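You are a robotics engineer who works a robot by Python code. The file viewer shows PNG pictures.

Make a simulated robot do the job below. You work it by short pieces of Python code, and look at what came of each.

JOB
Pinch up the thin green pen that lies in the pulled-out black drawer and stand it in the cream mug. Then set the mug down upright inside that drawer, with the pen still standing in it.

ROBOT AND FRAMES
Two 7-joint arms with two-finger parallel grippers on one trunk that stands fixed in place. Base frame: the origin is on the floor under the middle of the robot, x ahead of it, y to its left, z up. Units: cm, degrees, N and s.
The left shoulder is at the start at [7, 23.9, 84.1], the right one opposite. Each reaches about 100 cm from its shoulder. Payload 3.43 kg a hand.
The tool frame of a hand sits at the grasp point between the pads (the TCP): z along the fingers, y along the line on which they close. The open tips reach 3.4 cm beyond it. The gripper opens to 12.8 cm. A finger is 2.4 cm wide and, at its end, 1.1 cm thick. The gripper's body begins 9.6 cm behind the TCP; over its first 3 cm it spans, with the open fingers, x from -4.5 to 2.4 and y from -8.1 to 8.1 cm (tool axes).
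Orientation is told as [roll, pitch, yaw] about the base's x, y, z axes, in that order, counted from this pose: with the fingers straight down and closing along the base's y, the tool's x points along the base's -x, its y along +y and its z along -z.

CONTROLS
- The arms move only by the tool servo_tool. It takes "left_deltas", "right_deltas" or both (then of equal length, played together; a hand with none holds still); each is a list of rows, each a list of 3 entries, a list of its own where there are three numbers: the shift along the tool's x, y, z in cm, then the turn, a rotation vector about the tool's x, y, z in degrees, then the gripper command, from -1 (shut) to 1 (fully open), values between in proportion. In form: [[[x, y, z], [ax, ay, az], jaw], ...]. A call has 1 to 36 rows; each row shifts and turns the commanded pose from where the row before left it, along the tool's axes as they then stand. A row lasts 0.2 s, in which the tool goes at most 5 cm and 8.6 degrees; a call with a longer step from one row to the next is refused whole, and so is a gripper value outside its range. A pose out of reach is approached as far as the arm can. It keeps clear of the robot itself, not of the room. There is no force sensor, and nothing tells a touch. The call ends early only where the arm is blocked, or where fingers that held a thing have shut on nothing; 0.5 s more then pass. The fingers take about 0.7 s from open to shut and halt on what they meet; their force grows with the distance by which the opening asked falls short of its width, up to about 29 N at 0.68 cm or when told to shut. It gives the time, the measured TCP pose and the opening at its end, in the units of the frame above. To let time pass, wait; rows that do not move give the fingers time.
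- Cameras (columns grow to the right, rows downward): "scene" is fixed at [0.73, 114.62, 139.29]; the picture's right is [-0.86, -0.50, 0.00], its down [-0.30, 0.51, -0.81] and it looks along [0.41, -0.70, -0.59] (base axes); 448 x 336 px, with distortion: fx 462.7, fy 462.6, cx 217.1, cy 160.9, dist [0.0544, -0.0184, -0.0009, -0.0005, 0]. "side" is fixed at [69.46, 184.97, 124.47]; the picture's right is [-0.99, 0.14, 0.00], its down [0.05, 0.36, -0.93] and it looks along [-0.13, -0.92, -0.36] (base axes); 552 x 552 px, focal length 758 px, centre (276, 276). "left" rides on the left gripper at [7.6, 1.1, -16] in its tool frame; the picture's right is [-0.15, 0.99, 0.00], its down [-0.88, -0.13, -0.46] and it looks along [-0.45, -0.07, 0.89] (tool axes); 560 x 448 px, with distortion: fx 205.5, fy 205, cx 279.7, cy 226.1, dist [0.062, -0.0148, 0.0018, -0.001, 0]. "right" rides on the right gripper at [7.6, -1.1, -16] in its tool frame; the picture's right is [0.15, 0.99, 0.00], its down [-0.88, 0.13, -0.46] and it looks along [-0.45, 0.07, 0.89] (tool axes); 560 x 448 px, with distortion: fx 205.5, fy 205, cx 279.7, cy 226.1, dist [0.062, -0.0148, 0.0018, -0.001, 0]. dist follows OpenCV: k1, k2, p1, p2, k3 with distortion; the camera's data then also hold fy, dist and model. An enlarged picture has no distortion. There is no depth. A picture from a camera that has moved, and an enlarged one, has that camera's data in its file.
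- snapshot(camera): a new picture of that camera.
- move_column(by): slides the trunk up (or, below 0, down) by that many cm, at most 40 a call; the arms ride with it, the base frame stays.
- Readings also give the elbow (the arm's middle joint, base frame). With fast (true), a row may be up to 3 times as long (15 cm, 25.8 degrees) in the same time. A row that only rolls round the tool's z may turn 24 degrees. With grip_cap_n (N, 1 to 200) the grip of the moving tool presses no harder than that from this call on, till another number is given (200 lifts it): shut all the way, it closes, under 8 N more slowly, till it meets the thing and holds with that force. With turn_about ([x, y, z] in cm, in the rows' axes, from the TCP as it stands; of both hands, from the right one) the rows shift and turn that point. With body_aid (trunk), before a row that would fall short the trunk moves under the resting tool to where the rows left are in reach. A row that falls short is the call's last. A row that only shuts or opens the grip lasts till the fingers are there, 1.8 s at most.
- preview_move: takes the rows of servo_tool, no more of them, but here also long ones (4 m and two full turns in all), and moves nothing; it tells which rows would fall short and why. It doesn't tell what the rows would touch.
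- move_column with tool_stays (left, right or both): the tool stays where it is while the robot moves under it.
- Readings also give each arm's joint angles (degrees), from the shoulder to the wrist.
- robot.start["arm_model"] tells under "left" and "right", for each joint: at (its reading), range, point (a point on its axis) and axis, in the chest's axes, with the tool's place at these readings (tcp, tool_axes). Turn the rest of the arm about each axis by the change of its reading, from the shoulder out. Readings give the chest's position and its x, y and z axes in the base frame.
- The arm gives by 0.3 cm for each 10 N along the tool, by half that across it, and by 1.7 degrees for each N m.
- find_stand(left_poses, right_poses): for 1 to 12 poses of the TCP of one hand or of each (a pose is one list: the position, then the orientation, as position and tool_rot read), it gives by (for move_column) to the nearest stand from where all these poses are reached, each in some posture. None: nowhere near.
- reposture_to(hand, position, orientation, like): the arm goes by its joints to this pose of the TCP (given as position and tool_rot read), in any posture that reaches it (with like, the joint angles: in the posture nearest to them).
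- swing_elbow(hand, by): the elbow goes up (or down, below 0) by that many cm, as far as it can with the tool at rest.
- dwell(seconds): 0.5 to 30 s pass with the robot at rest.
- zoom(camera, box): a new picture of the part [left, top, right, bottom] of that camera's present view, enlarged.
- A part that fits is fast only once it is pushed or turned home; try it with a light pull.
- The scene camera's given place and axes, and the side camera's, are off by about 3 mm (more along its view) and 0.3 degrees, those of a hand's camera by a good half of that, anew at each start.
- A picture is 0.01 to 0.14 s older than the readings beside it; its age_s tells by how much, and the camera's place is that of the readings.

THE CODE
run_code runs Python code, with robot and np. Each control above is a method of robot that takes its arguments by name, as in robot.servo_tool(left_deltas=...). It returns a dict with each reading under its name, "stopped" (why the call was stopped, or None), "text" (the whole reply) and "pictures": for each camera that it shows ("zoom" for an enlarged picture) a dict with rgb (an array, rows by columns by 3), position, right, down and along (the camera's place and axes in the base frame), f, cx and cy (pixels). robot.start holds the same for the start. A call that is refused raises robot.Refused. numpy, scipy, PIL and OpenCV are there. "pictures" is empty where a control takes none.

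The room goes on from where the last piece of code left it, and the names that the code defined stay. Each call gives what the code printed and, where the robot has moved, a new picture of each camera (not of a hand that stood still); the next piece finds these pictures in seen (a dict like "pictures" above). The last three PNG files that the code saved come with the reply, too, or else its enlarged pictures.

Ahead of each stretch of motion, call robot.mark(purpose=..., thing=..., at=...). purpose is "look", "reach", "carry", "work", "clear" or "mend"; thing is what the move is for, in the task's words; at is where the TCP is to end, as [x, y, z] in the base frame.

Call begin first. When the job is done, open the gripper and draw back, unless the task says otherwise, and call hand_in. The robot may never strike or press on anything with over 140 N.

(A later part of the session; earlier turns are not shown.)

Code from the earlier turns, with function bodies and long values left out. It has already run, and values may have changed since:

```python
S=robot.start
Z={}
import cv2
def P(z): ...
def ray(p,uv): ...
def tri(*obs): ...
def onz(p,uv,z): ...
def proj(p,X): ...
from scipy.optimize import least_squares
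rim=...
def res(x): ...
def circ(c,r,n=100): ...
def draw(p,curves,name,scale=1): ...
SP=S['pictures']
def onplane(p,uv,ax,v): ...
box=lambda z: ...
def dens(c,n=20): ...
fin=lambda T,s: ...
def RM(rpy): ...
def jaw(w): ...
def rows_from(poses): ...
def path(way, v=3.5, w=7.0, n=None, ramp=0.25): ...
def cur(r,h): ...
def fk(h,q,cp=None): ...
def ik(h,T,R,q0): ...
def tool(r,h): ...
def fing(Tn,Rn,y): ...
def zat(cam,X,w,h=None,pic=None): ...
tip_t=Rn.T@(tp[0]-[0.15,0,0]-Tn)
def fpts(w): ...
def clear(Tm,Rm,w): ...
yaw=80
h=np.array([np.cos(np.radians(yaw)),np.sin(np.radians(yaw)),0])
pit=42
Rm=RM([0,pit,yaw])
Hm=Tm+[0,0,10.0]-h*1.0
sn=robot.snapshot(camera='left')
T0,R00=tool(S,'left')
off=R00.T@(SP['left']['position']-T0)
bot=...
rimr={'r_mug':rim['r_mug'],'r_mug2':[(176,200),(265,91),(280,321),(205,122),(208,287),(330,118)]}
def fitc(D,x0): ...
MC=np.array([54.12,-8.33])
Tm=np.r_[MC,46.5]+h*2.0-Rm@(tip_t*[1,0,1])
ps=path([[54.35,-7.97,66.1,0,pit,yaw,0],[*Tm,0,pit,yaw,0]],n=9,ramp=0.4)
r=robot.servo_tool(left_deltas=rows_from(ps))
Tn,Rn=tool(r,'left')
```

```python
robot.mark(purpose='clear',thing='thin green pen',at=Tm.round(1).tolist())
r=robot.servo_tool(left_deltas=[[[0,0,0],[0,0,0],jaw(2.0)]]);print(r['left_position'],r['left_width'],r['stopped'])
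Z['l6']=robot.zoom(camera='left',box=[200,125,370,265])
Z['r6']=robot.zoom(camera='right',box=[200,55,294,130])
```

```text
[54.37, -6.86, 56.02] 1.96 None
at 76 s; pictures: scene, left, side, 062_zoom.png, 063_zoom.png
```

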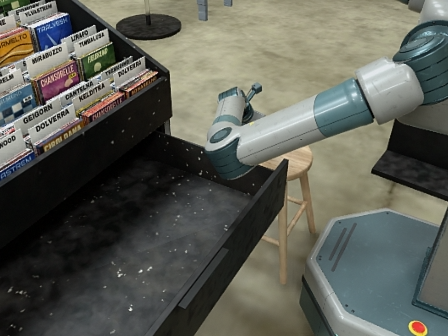

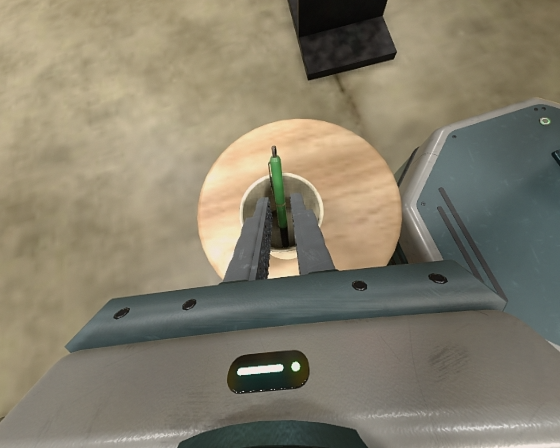

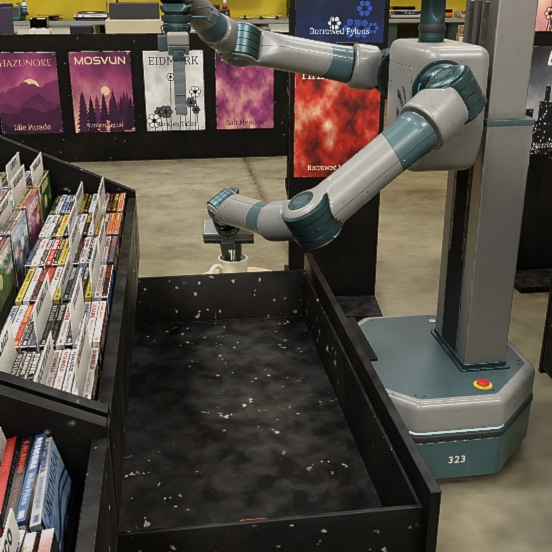

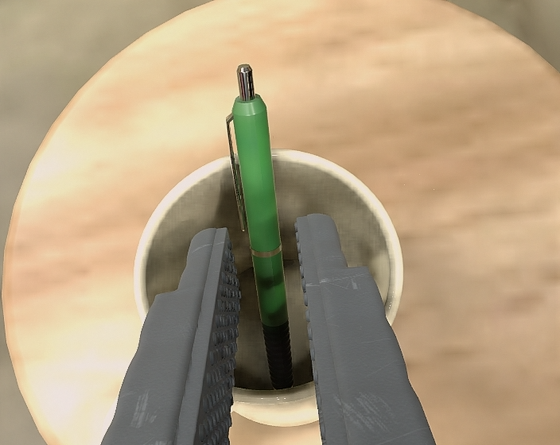

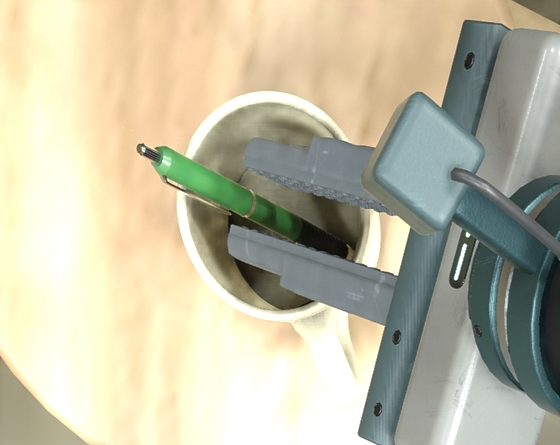

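```python
Tn,Rn=tool(r,'left')
park=[50,52,76]
way=[[*Tn,0,pit,yaw,2.0],[*(Tn+h*3+[0,0,5]),0,pit,yaw,2.0],[53,12,71,0,28,66,6],[*park,0,0,35,12.8]]
ps=path(way,v=4.3,w=7.5,ramp=0.22)
print(np.round(ps[:9],1))
pv=robot.preview_move(left_deltas=rows_from(ps))['text'];print(pv)
for xy in [(55,28),(56,30),(53,27)]:
    print(xy,robot.preview_move(right_deltas=rows_from([cur(r,'right'),[*MC,65,0,0,40,12],[*MC,52.5,0,0,40,12],[*MC,69,0,0,40,12],[*xy,69,0,0,40,12],[*xy,53.4,0,0,40,12]]))['text'])
if pv.startswith('every'):
    robot.mark(purpose='clear',thing='thin green pen',at=park)
    r=robot.servo_tool(left_deltas=rows_from(ps));print(r['text'])
Z['r7']=robot.zoom(camera='right',box=[200,55,294,130])
Z['sd7']=robot.zoom(camera='side',box=[185,195,277,287])
```

```text
[[54.4 -6.9 56.   0.  42.  80.   2. ]
 [54.4 -6.7 56.4  0.  42.  80.   2. ]
 [54.6 -6.  57.7  0.  42.  80.   2. ]
 [54.8 -4.9 59.8  0.  42.  80.   2. ]
 [54.9 -2.7 62.3  0.  41.7 79.7  2.1]
 [54.6  0.4 65.   0.  39.6 77.6  2.7]
 [54.1  3.8 67.4  0.  36.2 74.3  3.7]
 [53.5  7.5 69.4  0.  32.3 70.4  4.8]
 [53.1 11.4 70.8  0.  28.5 66.5  5.9]]
every row is in reach
(55, 28) right hand would fall short: row 4, 5 (row 4: the arm would meet the other arm; short by 22.6 cm and 0.0 degrees; the last pose is in reach with the trunk moved by -35.0 cm; with body_aid the robot looks for a place from which the rows are in reach)
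(56, 30) right hand would fall short: row 4, 5 (row 4: the arm would meet the other arm; short by 25.3 cm and 0.0 degrees; no clear posture reaches the last pose from here; with body_aid the robot looks for a place from which the rows are in reach)
(53, 27) right hand would fall short: row 4, 5 (row 4: the arm would meet the other arm; short by 20.2 cm and 0.0 degrees; the last pose is in reach with the trunk moved by -35.0 cm; with body_aid the robot looks for a place from which the rows are in reach)
clock: 84.9
left_position: [49.86, 51.96, 76.14]
left_tool_rot: [0.1, 0.1, 35.4]
left_width: 12.56
left_joint angles: [80.6, 78.5, -80.3, 107.9, 88.1, -91.1, 64.6]
left_elbow: [18.53, 65.59, 99.62]
right_position: [66.61, 1.89, 99.32]
right_tool_rot: [0.0, 0.2, -0.1]
right_width: 12.78
right_joint angles: [98.8, 3.8, -66.5, 65.0, 87.9, -115.4, 62.6]
right_elbow: [49.26, -23.54, 108.9]
left joints allow a turn about the tool's z of: [230.0, -100.0]
trunk travel left (down, up): [-49.1, 44.9]
chest position: [0.45, 0.2, 100.88]
chest axes: [[1.0, 0.0, -0.004], [0.0, 1.0, -0.0022], [0.004, 0.0022, 1.0]]
at 86 s; pictures: scene, left, side, 070_zoom.png, 071_zoom.png
```

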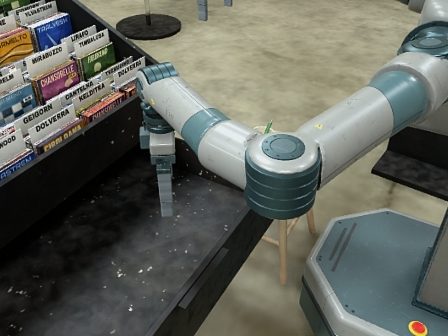

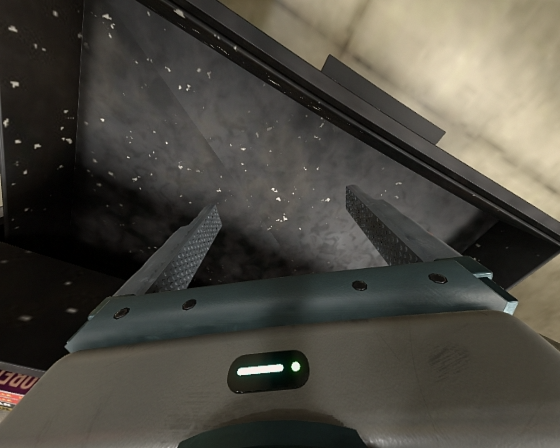

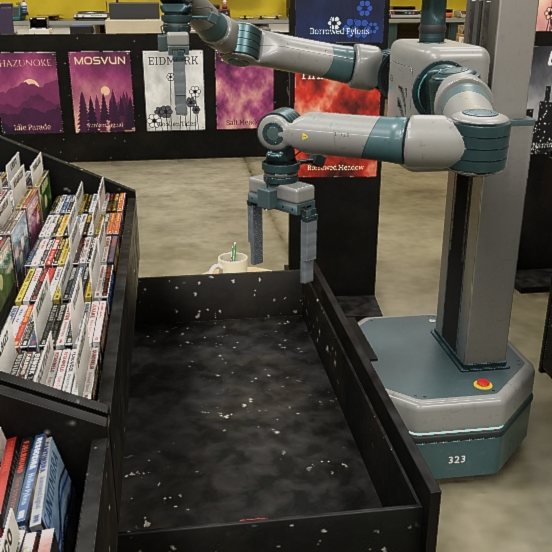

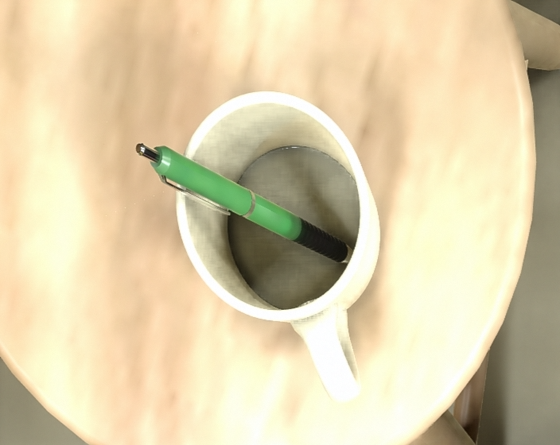

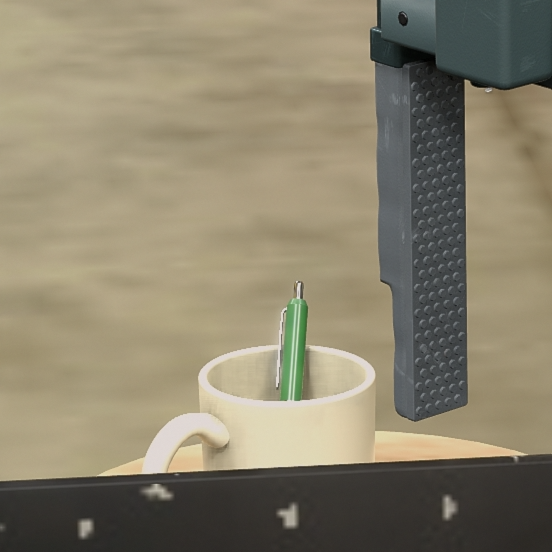

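```python
b=tri((Z['r7'],(141,149)),(Z['sd7'],(299+8,282)));print(b,np.degrees(np.arctan2(*(b[0][:2]-MC)[::-1])))
for uv,z in [((343,395),52.2),((325,345),53.7)]:
    hd=onz(Z['r7'],uv,z);print(hd,np.degrees(np.arctan2(*(hd[:2]-MC)[::-1])))
for xy in [(55,28),(56,30),(53,27),(51,26)]:
    print(xy,robot.preview_move(right_deltas=rows_from([cur(r,'right'),[*MC,65,0,0,40,12],[*MC,52.5,0,0,40,12],[*MC,69,0,0,40,12],[*xy,69,0,0,40,12],[*xy,53.4,0,0,40,12]]))['text'])
```

```text
(array([ 53.1 , -12.98,  57.31]), [0.13, 0.13]) -102.37215525051819
[60.43766395 -4.88111729 52.2       ] 28.63061510043818
[58.57101422 -5.71228432 53.7       ] 30.460495413812325
(55, 28) right hand would fall short: row 5 (row 5: joint 2 at its end (1 is at the shoulder); short by 10.3 cm and 0.0 degrees; the last pose is in reach with the trunk moved by -15.0 cm; with body_aid the robot looks for a place from which the rows are in reach)
(56, 30) right hand would fall short: row 4, 5 (row 4: joint 2 at its end (1 is at the shoulder); short by 2.0 cm and 0.0 degrees; no clear posture reaches the last pose from here; it does with the tool turned by [10.0, -11.0, 0.0] degrees about the base axes; with body_aid the robot looks for a place from which the rows are in reach)
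(53, 27) right hand would fall short: row 5 (row 5: the arm would meet the robot's body; short by 1.8 cm and 0.0 degrees; the last pose is in reach with the trunk moved by -5.0 cm; with body_aid the robot looks for a place from which the rows are in reach)
(51, 26) every row is in reach
at 91 s; pictures: scene, side
```

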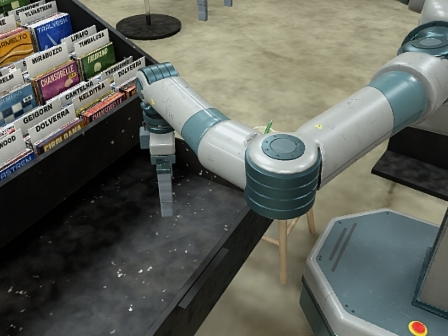

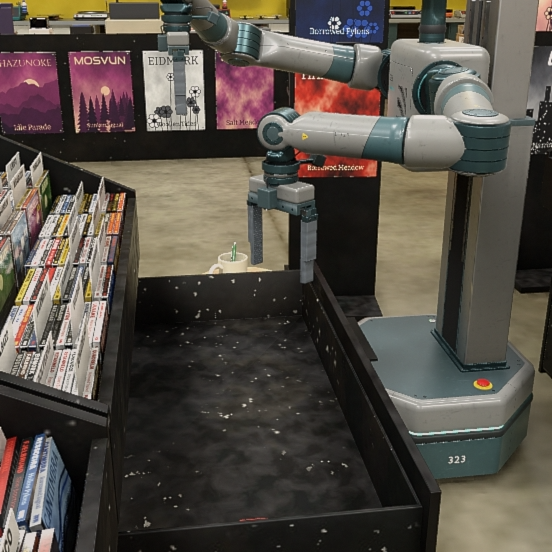

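```python
G=np.array([*MC,52.3]);yr=40
ps=path([cur(r,'right'),[*(MC+[0.5,0.4]),67,0,0,yr,12.0],[*MC,59,0,0,yr,11.5],[*G,0,0,yr,11.5]],v=4.0,ramp=0.3)
xy=(51,24.5)
pv=robot.preview_move(right_deltas=rows_from(list(ps)+[[*MC,69,0,0,40,12],[*xy,69,0,0,40,12],[*xy,52,0,0,40,12]]))['text'];print(pv,len(ps))
if pv.startswith('every'):
    robot.mark(purpose='reach',thing='cream mug',at=G.round(1).tolist())
    r=robot.servo_tool(right_deltas=rows_from(ps));print(r['text'])
    Z['r8']=robot.zoom(camera='right',box=[180,130,380,290])
    Z['sd8']=robot.zoom(camera='side',box=[185,195,277,287])
```

```text
every row is in reach 20
clock: 99.4
left_position: [49.85, 51.99, 76.19]
left_tool_rot: [0.3, 0.1, 35.5]
left_width: 12.56
left_joint angles: [80.4, 78.5, -80.4, 107.8, 88.0, -91.0, 64.6]
left_elbow: [18.74, 65.24, 99.73]
right_position: [54.14, -8.3, 52.31]
right_tool_rot: [-0.3, -0.1, 40.0]
right_width: 11.52
right_joint angles: [67.5, 25.5, -98.1, 98.7, 66.2, -76.2, 37.6]
right_elbow: [43.74, -39.62, 85.31]
right joints allow a turn about the tool's z of: [170.0, -220.0]
trunk travel left (down, up): [-49.1, 44.9]
chest position: [0.36, 0.11, 101.18]
chest axes: [[1.0, 0.0, -0.0036], [0.0, 1.0, -0.0015], [0.0036, 0.0015, 1.0]]
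at 101 s; pictures: scene, right, side, 080_zoom.png, 081_zoom.png
```

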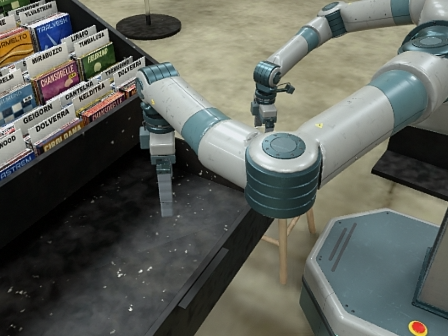

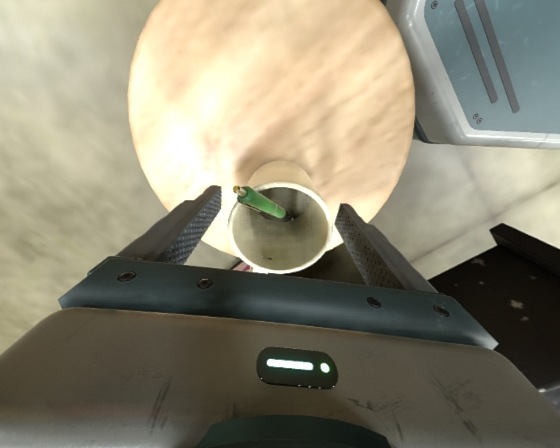

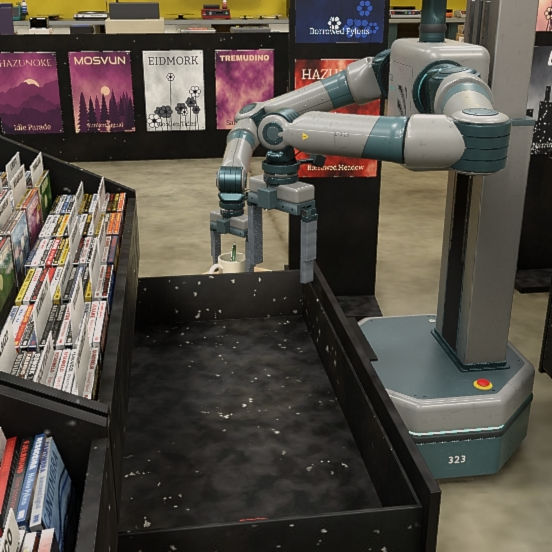

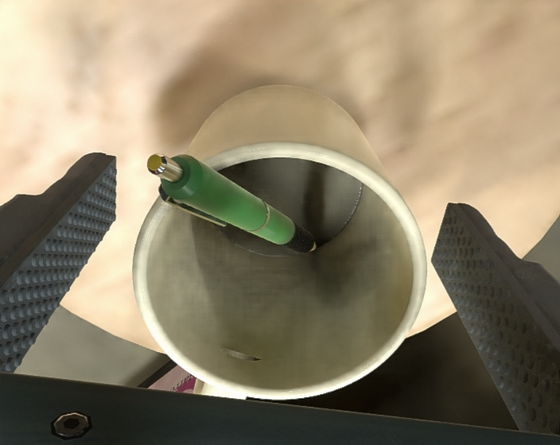

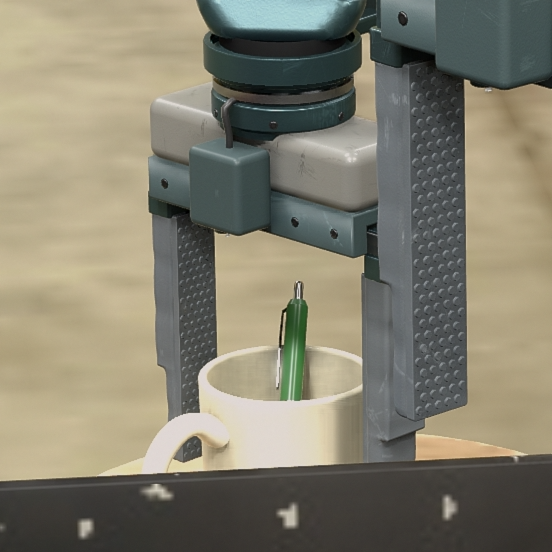

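```python
Tn,Rn=tool(r,'right')
pts=[(133,268),(280,141),(427,268),(283,400),(381,176),(172,361),(390,359)]
def res(x): return [np.hypot(*(onz(Z['r8'],uv,x[2])[:2]-x[:2]))-4.01 for uv in pts]
s=least_squares(res,[54,-8,54.5]);e=Rn.T@(s.x-Tn);print(s.x,s.fun.round(2),e)
for uv in [(116,156),(447,203)]:
    o,d=ray(Z['r8'],uv);o=Rn.T@(o-Tn);d=Rn.T@d;print('corner',(o+d*(3.4-o[2])/d[2]).round(2))
if np.hypot(*e[:2])<0.45:
    robot.mark(purpose='reach',thing='cream mug',at=G.round(1).tolist())
    r=robot.servo_tool(right_deltas=[[[0,0,0],[0,0,0],-1]],grip_cap_n=25);print(r['right_position'],r['right_tool_rot'],r['right_width'],r['stopped'])
    Z['r9']=robot.zoom(camera='right',box=[180,130,380,290])
    Z['sd9']=robot.zoom(camera='side',box=[185,195,277,287])
```

```text
[54.15441095 -8.43157122 54.62386218] [-0.02  0.   -0.02 -0.04  0.01  0.04  0.03] [ 0.06949436 -0.12216703 -2.31337905]
corner [ 1.2 -6.   3.4]
corner [1.19 5.81 3.4 ]
[54.08, -8.45, 52.39] [-0.1, 0.0, 40.1] 7.96 None
at 104 s; pictures: scene, right, side, 084_zoom.png, 085_zoom.png
```

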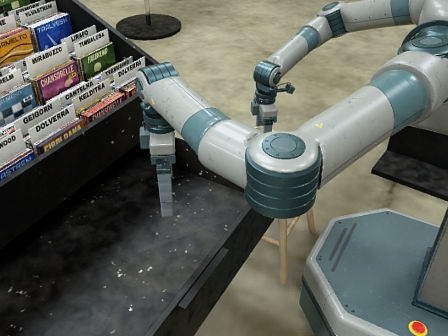

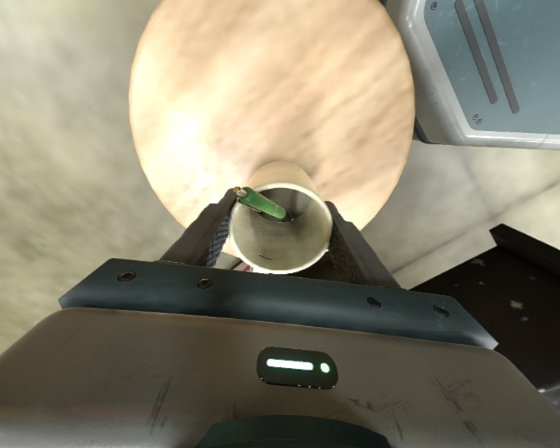

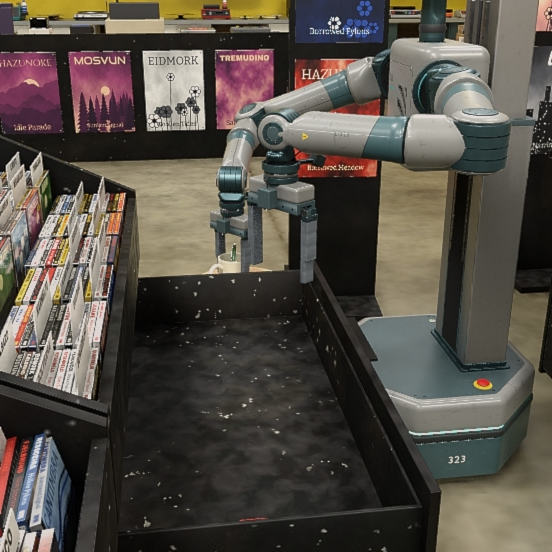

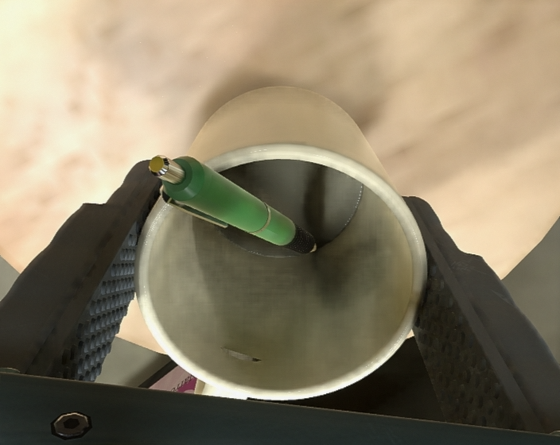

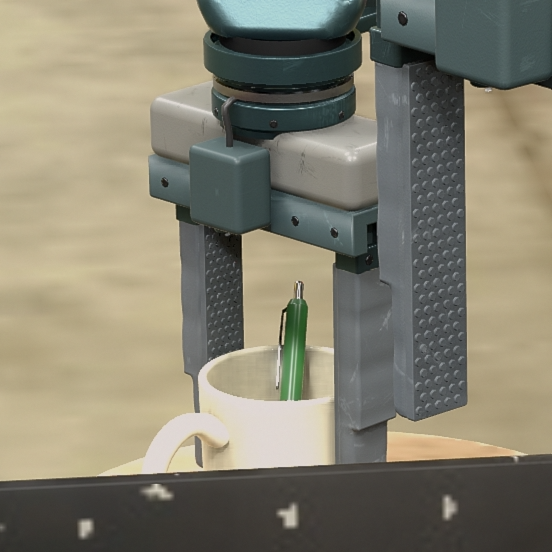

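```python
from scipy.ndimage import gaussian_filter
def ortho(p,x0,x1,y0,y1,z,st=0.1):
    X,Y=np.meshgrid(np.arange(x0,x1,st),np.arange(y0,y1,st));uv=proj(p,np.stack([X.ravel(),Y.ravel(),0*X.ravel()+z],1)).astype(np.float32)
    g=P(p)['rgb'].astype(np.float32)[:,:,1:].mean(2)
    im=cv2.remap(g,uv[:,0].reshape(X.shape),uv[:,1].reshape(X.shape),cv2.INTER_LINEAR)
    return gaussian_filter(im,1.5)-gaussian_filter(im,8)
def sweep(pa,pb,reg,zs):
    c=[np.corrcoef(ortho(pa,*reg,z).ravel(),ortho(pb,*reg,z).ravel())[0,1] for z in zs];i=int(np.argmax(c));return round(zs[i],2),round(c[i],2)
zs=np.arange(44,48,0.1)
print('stool',sweep(Z['l_mug'],Z['r7'],(44,49,-16,-7),zs),sweep(Z['l_mug'],Z['l5'],(45,49,-14,-6),zs),sweep(Z['l_mug'],seen['right'],(44,49,-16,-7),zs))
print('floor',sweep(SP['left'],SP['right'],(44,60,22,36),zs),sweep(SP['left'],Z['sd_dr'],(44,60,20,36),zs))
# stool outline as a circle
st={'r':(seen['right'],[(128,92),(137,42),(146,178),(415,90),(403,28),(398,182)]),'s':(SP['right'],[(148.5,40),(228,146),(293.5,55),(165,103),(275,127)]),'l':(SP['left'],[(37,178),(79,145.5),(164,211),(120,251)])}
s=least_squares(lambda x:[np.hypot(*(onz(p,uv,x[2])[:2]-x[:2]))-x[3] for p,L_ in st.values() for uv in L_],[52,-10,45,14]);print(s.x,s.fun.round(1))
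for z in (45.3,45.5,45.7,46): print(z,np.hypot(*(onz(Z['r8'],(280,85),z)[:2]-[54.15,-8.43])))
```

```text
stool (np.float64(45.1), np.float64(0.24)) (np.float64(47.9), np.float64(0.12)) (np.float64(46.7), np.float64(0.16))
floor (np.float64(46.6), np.float64(0.87)) (np.float64(46.6), np.float64(0.23))
[ 51.94700134 -12.01818279  44.40594028  14.8021609 ] [-0.   0.1 -0.1  0.   0.4 -0.1 -0.2 -0.2 -0.2  0.1 -0.  -0.  -0.2  0.3
  0.2]
45.3 3.7293350378541197
45.5 3.763401346280411
45.7 3.797467764451605
46 3.84856759110506
at 104 s; pictures: none, as the robot has not moved
```

```python
Tn,Rn=tool(r,'right')
way=[[*Tn,0,0,yr,0],[54,-7.5,61,0,0,yr,0],[53.2,3,69.5,0,0,yr,0],[51.7,18,69.5,0,0,yr,0],[51,24.3,64,0,0,yr,0],[51,24.5,56.5,0,0,yr,0]]
ps=path(way,v=2.8,ramp=0.25);print(len(ps));print(ps[:,:3].round(1).tolist())
pv=robot.preview_move(right_deltas=rows_from(list(ps)+[[51,24.5,52.5,0,0,yr,0]]))['text'];print(pv)
if pv.startswith('every'):
    robot.mark(purpose='carry',thing='cream mug',at=[51,24.5,53.6])
    r=robot.servo_tool(right_deltas=rows_from(ps));print(r['text'])
    Tn,Rn=tool(r,'right')
    Z['r10']=robot.zoom(camera='right',box=[180,130,380,290])
    Z['sd10']=zat('side',Tn+[0,0,-3],92)
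    lp=robot.snapshot(camera='left')['pictures']['left']
    Z['l10']=zat('left',Tn+[0,0,-3],120,96,pic=lp)
```

```text
27
[[54.1, -8.4, 52.4], [54.1, -8.4, 52.6], [54.1, -8.4, 53.2], [54.1, -8.4, 54.3], [54.1, -8.3, 55.8], [54.0, -8.1, 57.7], [54.0, -7.7, 60.1], [53.9, -6.8, 62.6], [53.8, -5.2, 64.9], [53.7, -3.2, 66.8], [53.5, -0.8, 68.3], [53.3, 1.7, 69.3], [53.1, 4.5, 69.5], [52.8, 7.3, 69.5], [52.5, 10.0, 69.5], [52.2, 12.8, 69.5], [52.0, 15.6, 69.5], [51.7, 18.4, 69.5], [51.4, 20.9, 68.4], [51.1, 23.0, 66.6], [51.0, 24.3, 64.2], [51.0, 24.4, 61.9], [51.0, 24.5, 59.9], [51.0, 24.5, 58.4], [51.0, 24.5, 57.4], [51.0, 24.5, 56.7], [51.0, 24.5, 56.5]]
every row is in reach
clock: 113.6
left_position: [49.88, 51.96, 76.12]
left_tool_rot: [0.3, 0.2, 35.5]
left_width: 12.56
left_joint angles: [80.6, 78.4, -80.3, 108.0, 88.1, -91.2, 64.8]
left_elbow: [18.62, 65.26, 99.88]
right_position: [51.06, 24.52, 56.51]
right_tool_rot: [-0.1, 0.1, 40.1]
right_width: 7.96
right_joint angles: [70.1, -17.3, -98.2, 64.4, 73.3, -80.2, 44.4]
right_elbow: [44.49, -8.05, 87.3]
right joints allow a turn about the tool's z of: [130.0, -210.0]
trunk travel left (down, up): [-49.1, 44.9]
chest position: [0.41, 0.24, 101.02]
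chest axes: [[1.0, 0.0, -0.0038], [0.0, 1.0, -0.0031], [0.0038, 0.0031, 1.0]]
at 116 s; pictures: scene, right, side, 089_zoom.png, 090_zoom.png, 092_zoom.png
```

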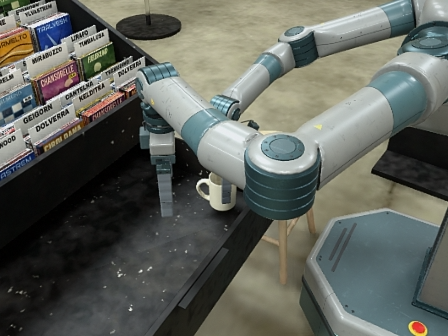

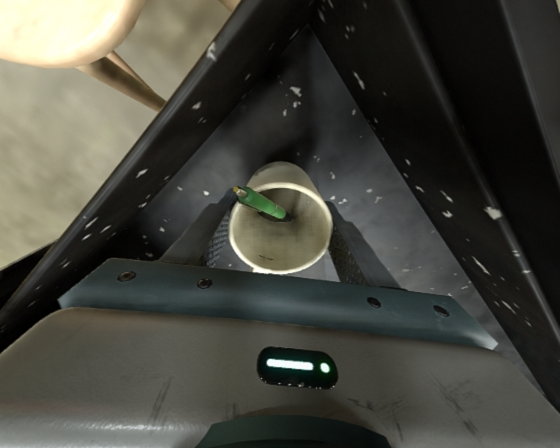

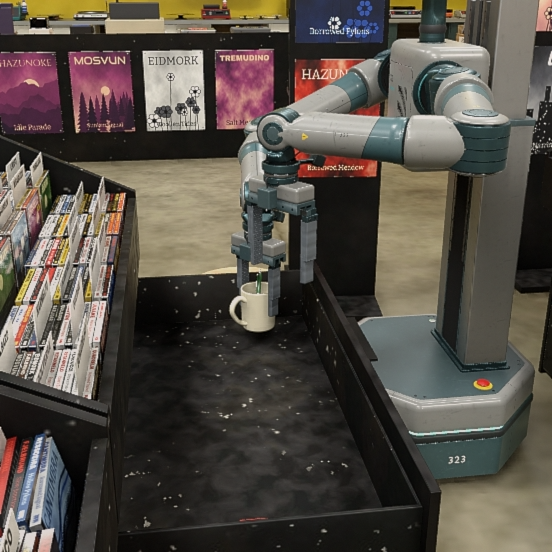

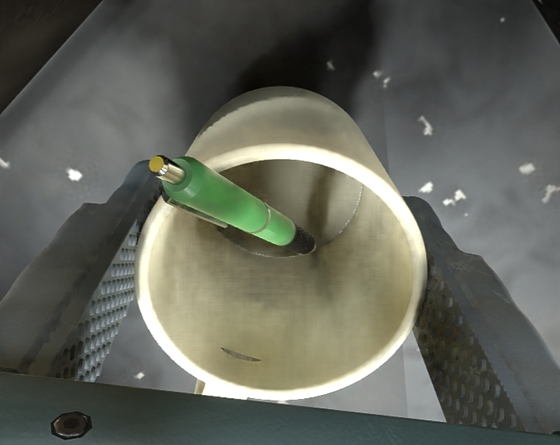

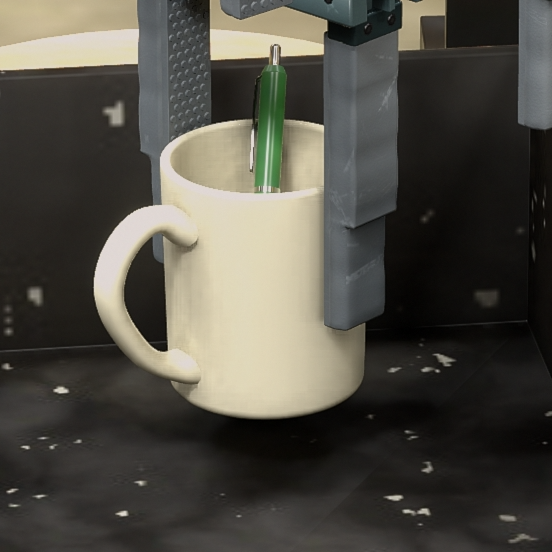

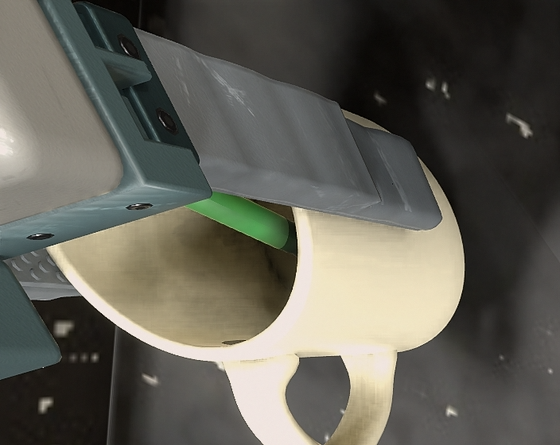

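```python
c=Tn[:2]+[0.35,0]
draw(Z['sd10'],[circ((*c,Tn[2]+2.15),4.0),circ((*c,Tn[2]-7.0),3.5),fing(Tn+[0.35,0,0],Rn,5.1)],'a.png',2)
for rb in (3.3,3.5,3.7):
    o,d=ray(Z['sd10'],(268,418.5));t=least_squares(lambda t:np.hypot(*((o+d*t[0])[:2]-c))-rb,[165]).x[0];print(rb,o+d*t)
print(sweep(SP['left'],seen['right'],(40,45,16,24),np.arange(45,48,0.05)))
```

```text
3.3 [51.79843343 27.79705958 49.11356309]
3.5 [51.82076732 27.99581217 49.20885486]
3.7 [51.84310116 28.19456438 49.30414645]
(np.float64(46.35), np.float64(0.89))
at 116 s; pictures: a.png
```

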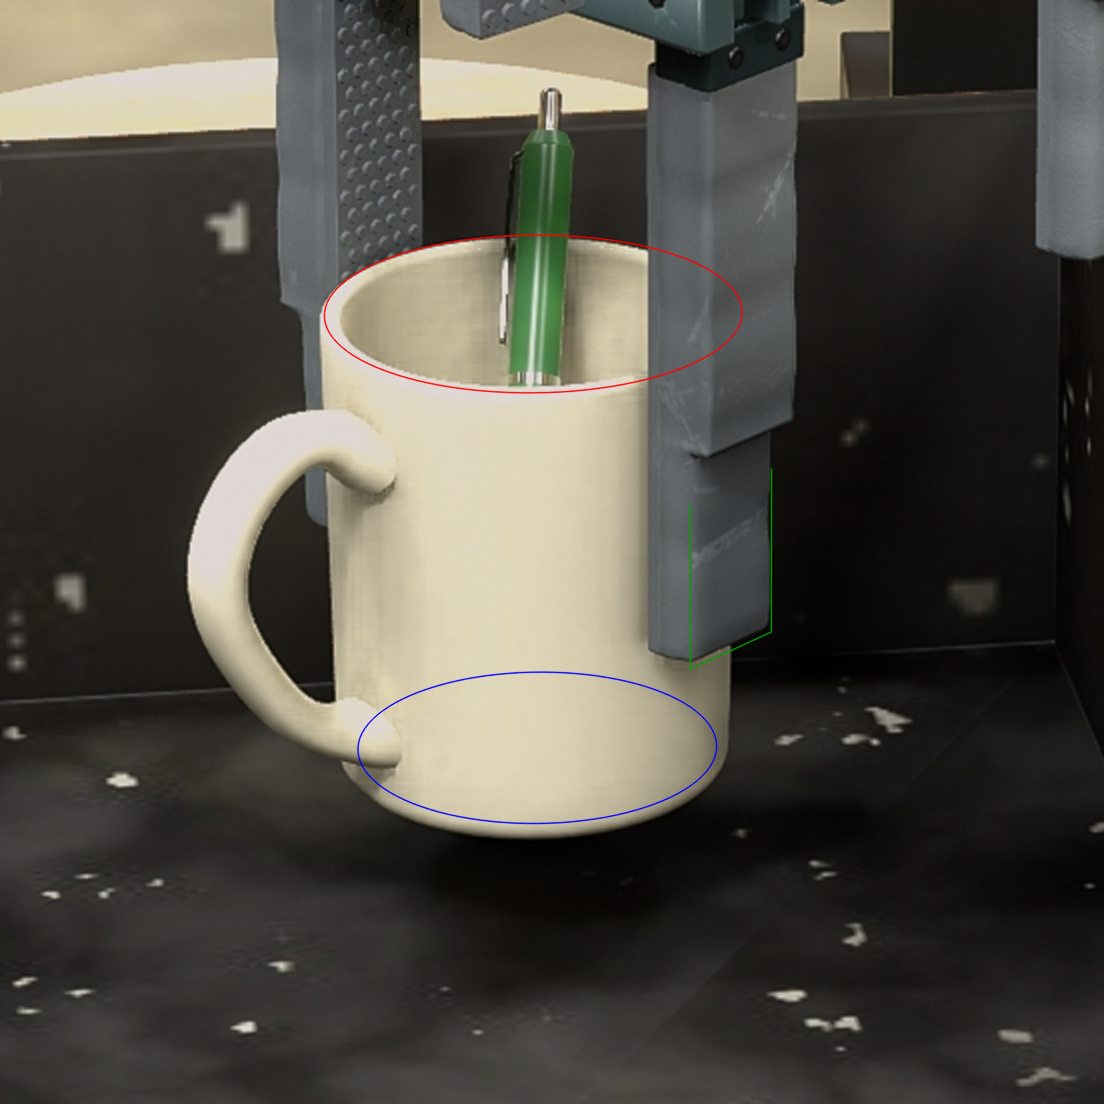

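```python
D=Tn-[0,0,2.8]
robot.mark(purpose='carry',thing='cream mug',at=D.round(1).tolist())
ps=path([[*Tn,0,0,yr,0],[*D,0,0,yr,0]],n=6,ramp=0.45)
r=robot.servo_tool(right_deltas=rows_from(ps));print(D,r['right_position'],r['right_tool_rot'],r['right_width'],r['stopped'])
Z['sd11']=zat('side',Tn+[0,0,-3],92)
Z['r11']=robot.zoom(camera='right',box=[180,130,380,290])
Z['sc11']=zat('scene',Tn+[0,0,-5],80,60)
```

```text
[51.06 24.52 53.71] [51.03, 24.54, 53.93] [-0.2, 0.0, 40.1] 7.96 None
at 119 s; pictures: scene, right, side, 095_zoom.png, 096_zoom.png, 097_zoom.png
```

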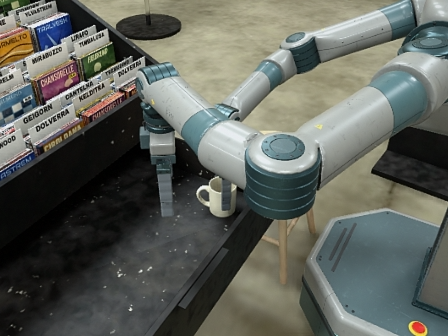

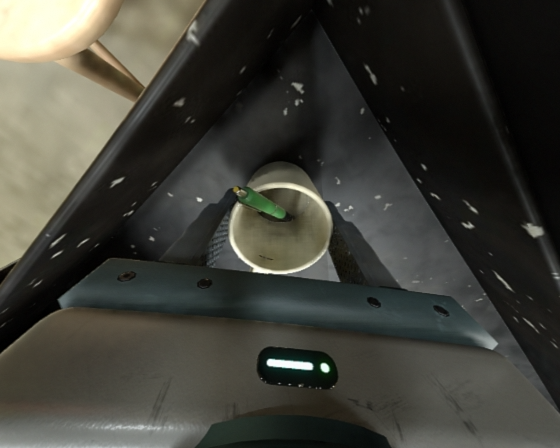

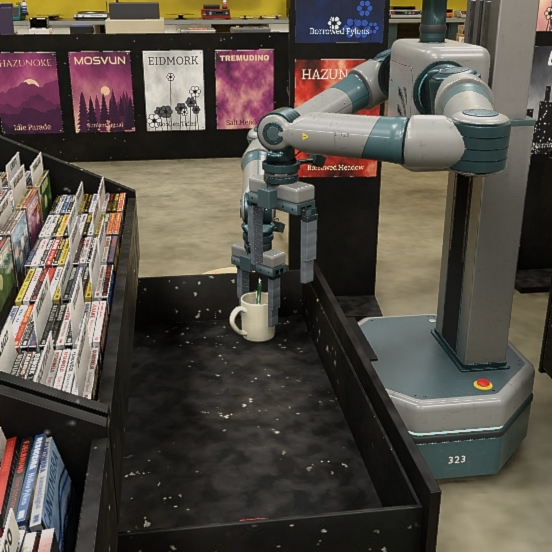

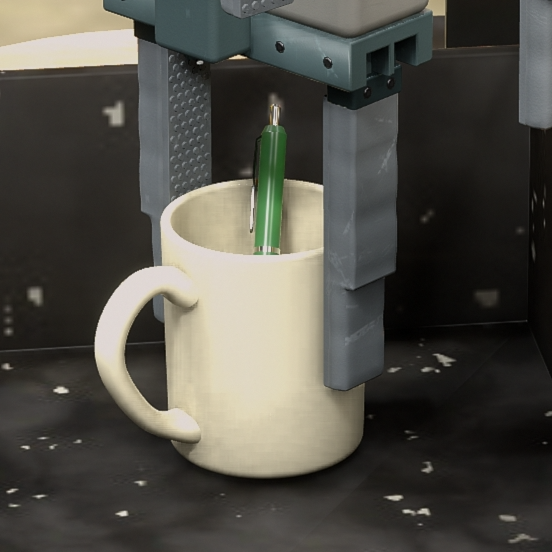

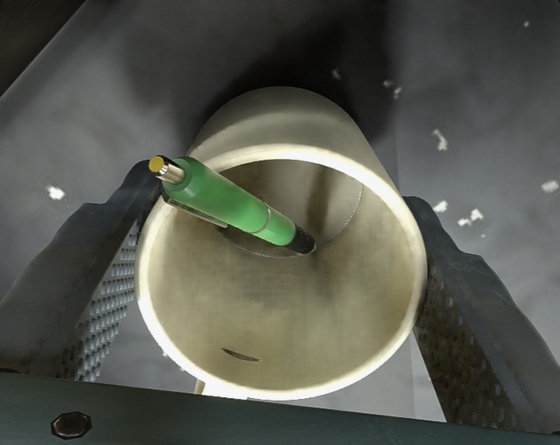

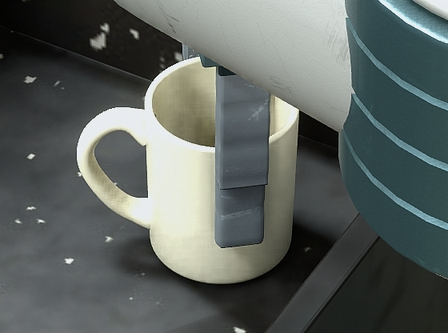

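```python
Tn,Rn=tool(r,'right')
E=Tn+[0,0,22]
robot.mark(purpose='clear',thing='cream mug',at=E.round(1).tolist())
rows=[[[0,0,0],[0,0,0],jaw(11.8)]]+rows_from(path([[*Tn,0,0,yr,11.8],[*E,0,0,yr,12.8]],v=3.5,ramp=0.35))
r=robot.servo_tool(right_deltas=rows);print(r['text'])
Z['sd12']=zat('side',Tn+[0,0,-1],92)
Z['r12']=zat('right',Tn+[0,0,-1],120,96,pic=r['pictures'].get('right') or robot.snapshot(camera='right')['pictures']['right'])
Z['l12']=zat('left',Tn+[0,0,-1],120,96,pic=lp)
```

```text
clock: 123.1
left_position: [49.87, 51.98, 76.1]
left_tool_rot: [0.3, 0.1, 35.5]
left_width: 12.56
left_joint angles: [80.5, 78.4, -80.4, 107.9, 88.0, -91.0, 64.8]
left_elbow: [18.62, 65.26, 99.88]
right_position: [51.02, 24.6, 75.56]
right_tool_rot: [-0.3, -0.1, 40.0]
right_width: 12.77
right_joint angles: [84.6, -15.6, -86.0, 74.9, 83.0, -93.8, 50.0]
right_elbow: [47.05, -9.65, 97.67]
right joints allow a turn about the tool's z of: [120.0, -220.0]
trunk travel left (down, up): [-49.1, 44.9]
chest position: [0.43, 0.27, 101.13]
chest axes: [[1.0, 0.0, -0.0036], [0.0, 1.0, -0.0029], [0.0036, 0.0029, 1.0]]
at 125 s; pictures: scene, right, side, 100_zoom.png, 102_zoom.png, 103_zoom.png
```

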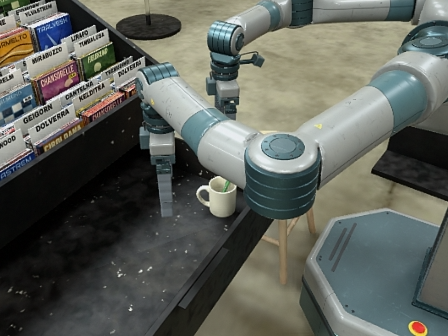

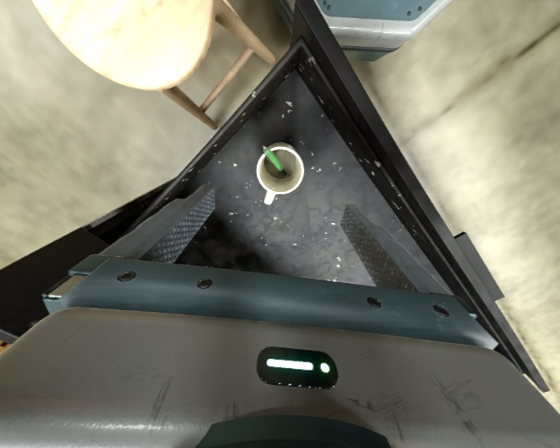

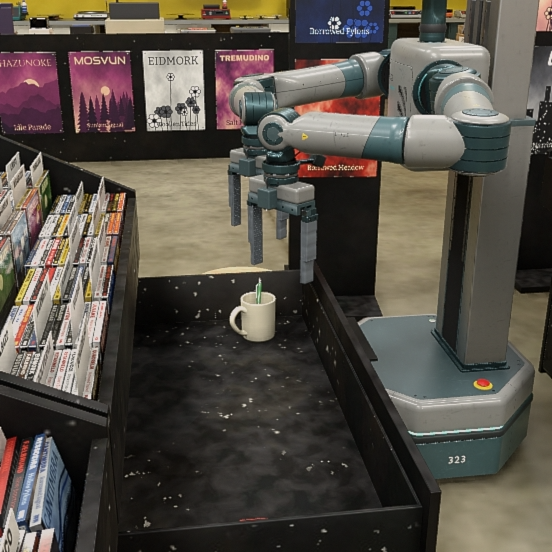

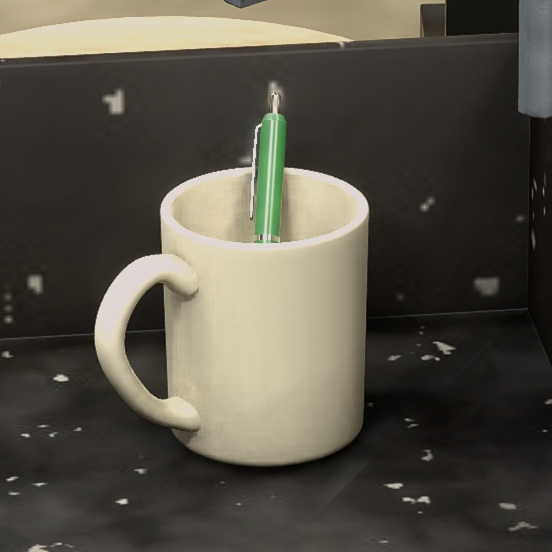

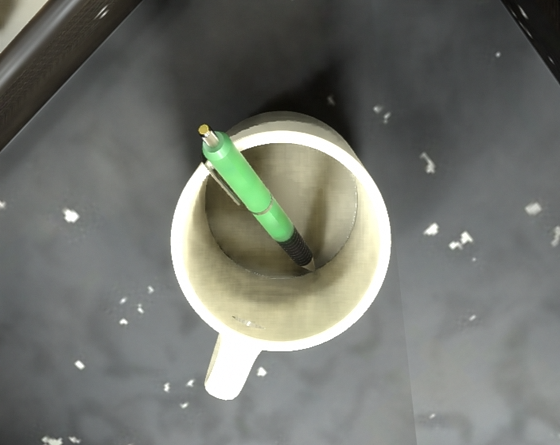

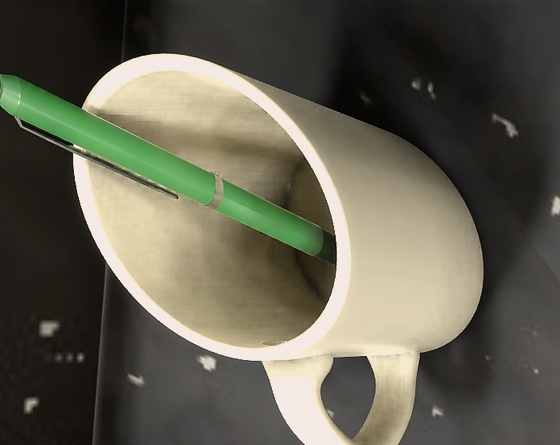

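Request:
hand_in()

```text
Handed in.
```

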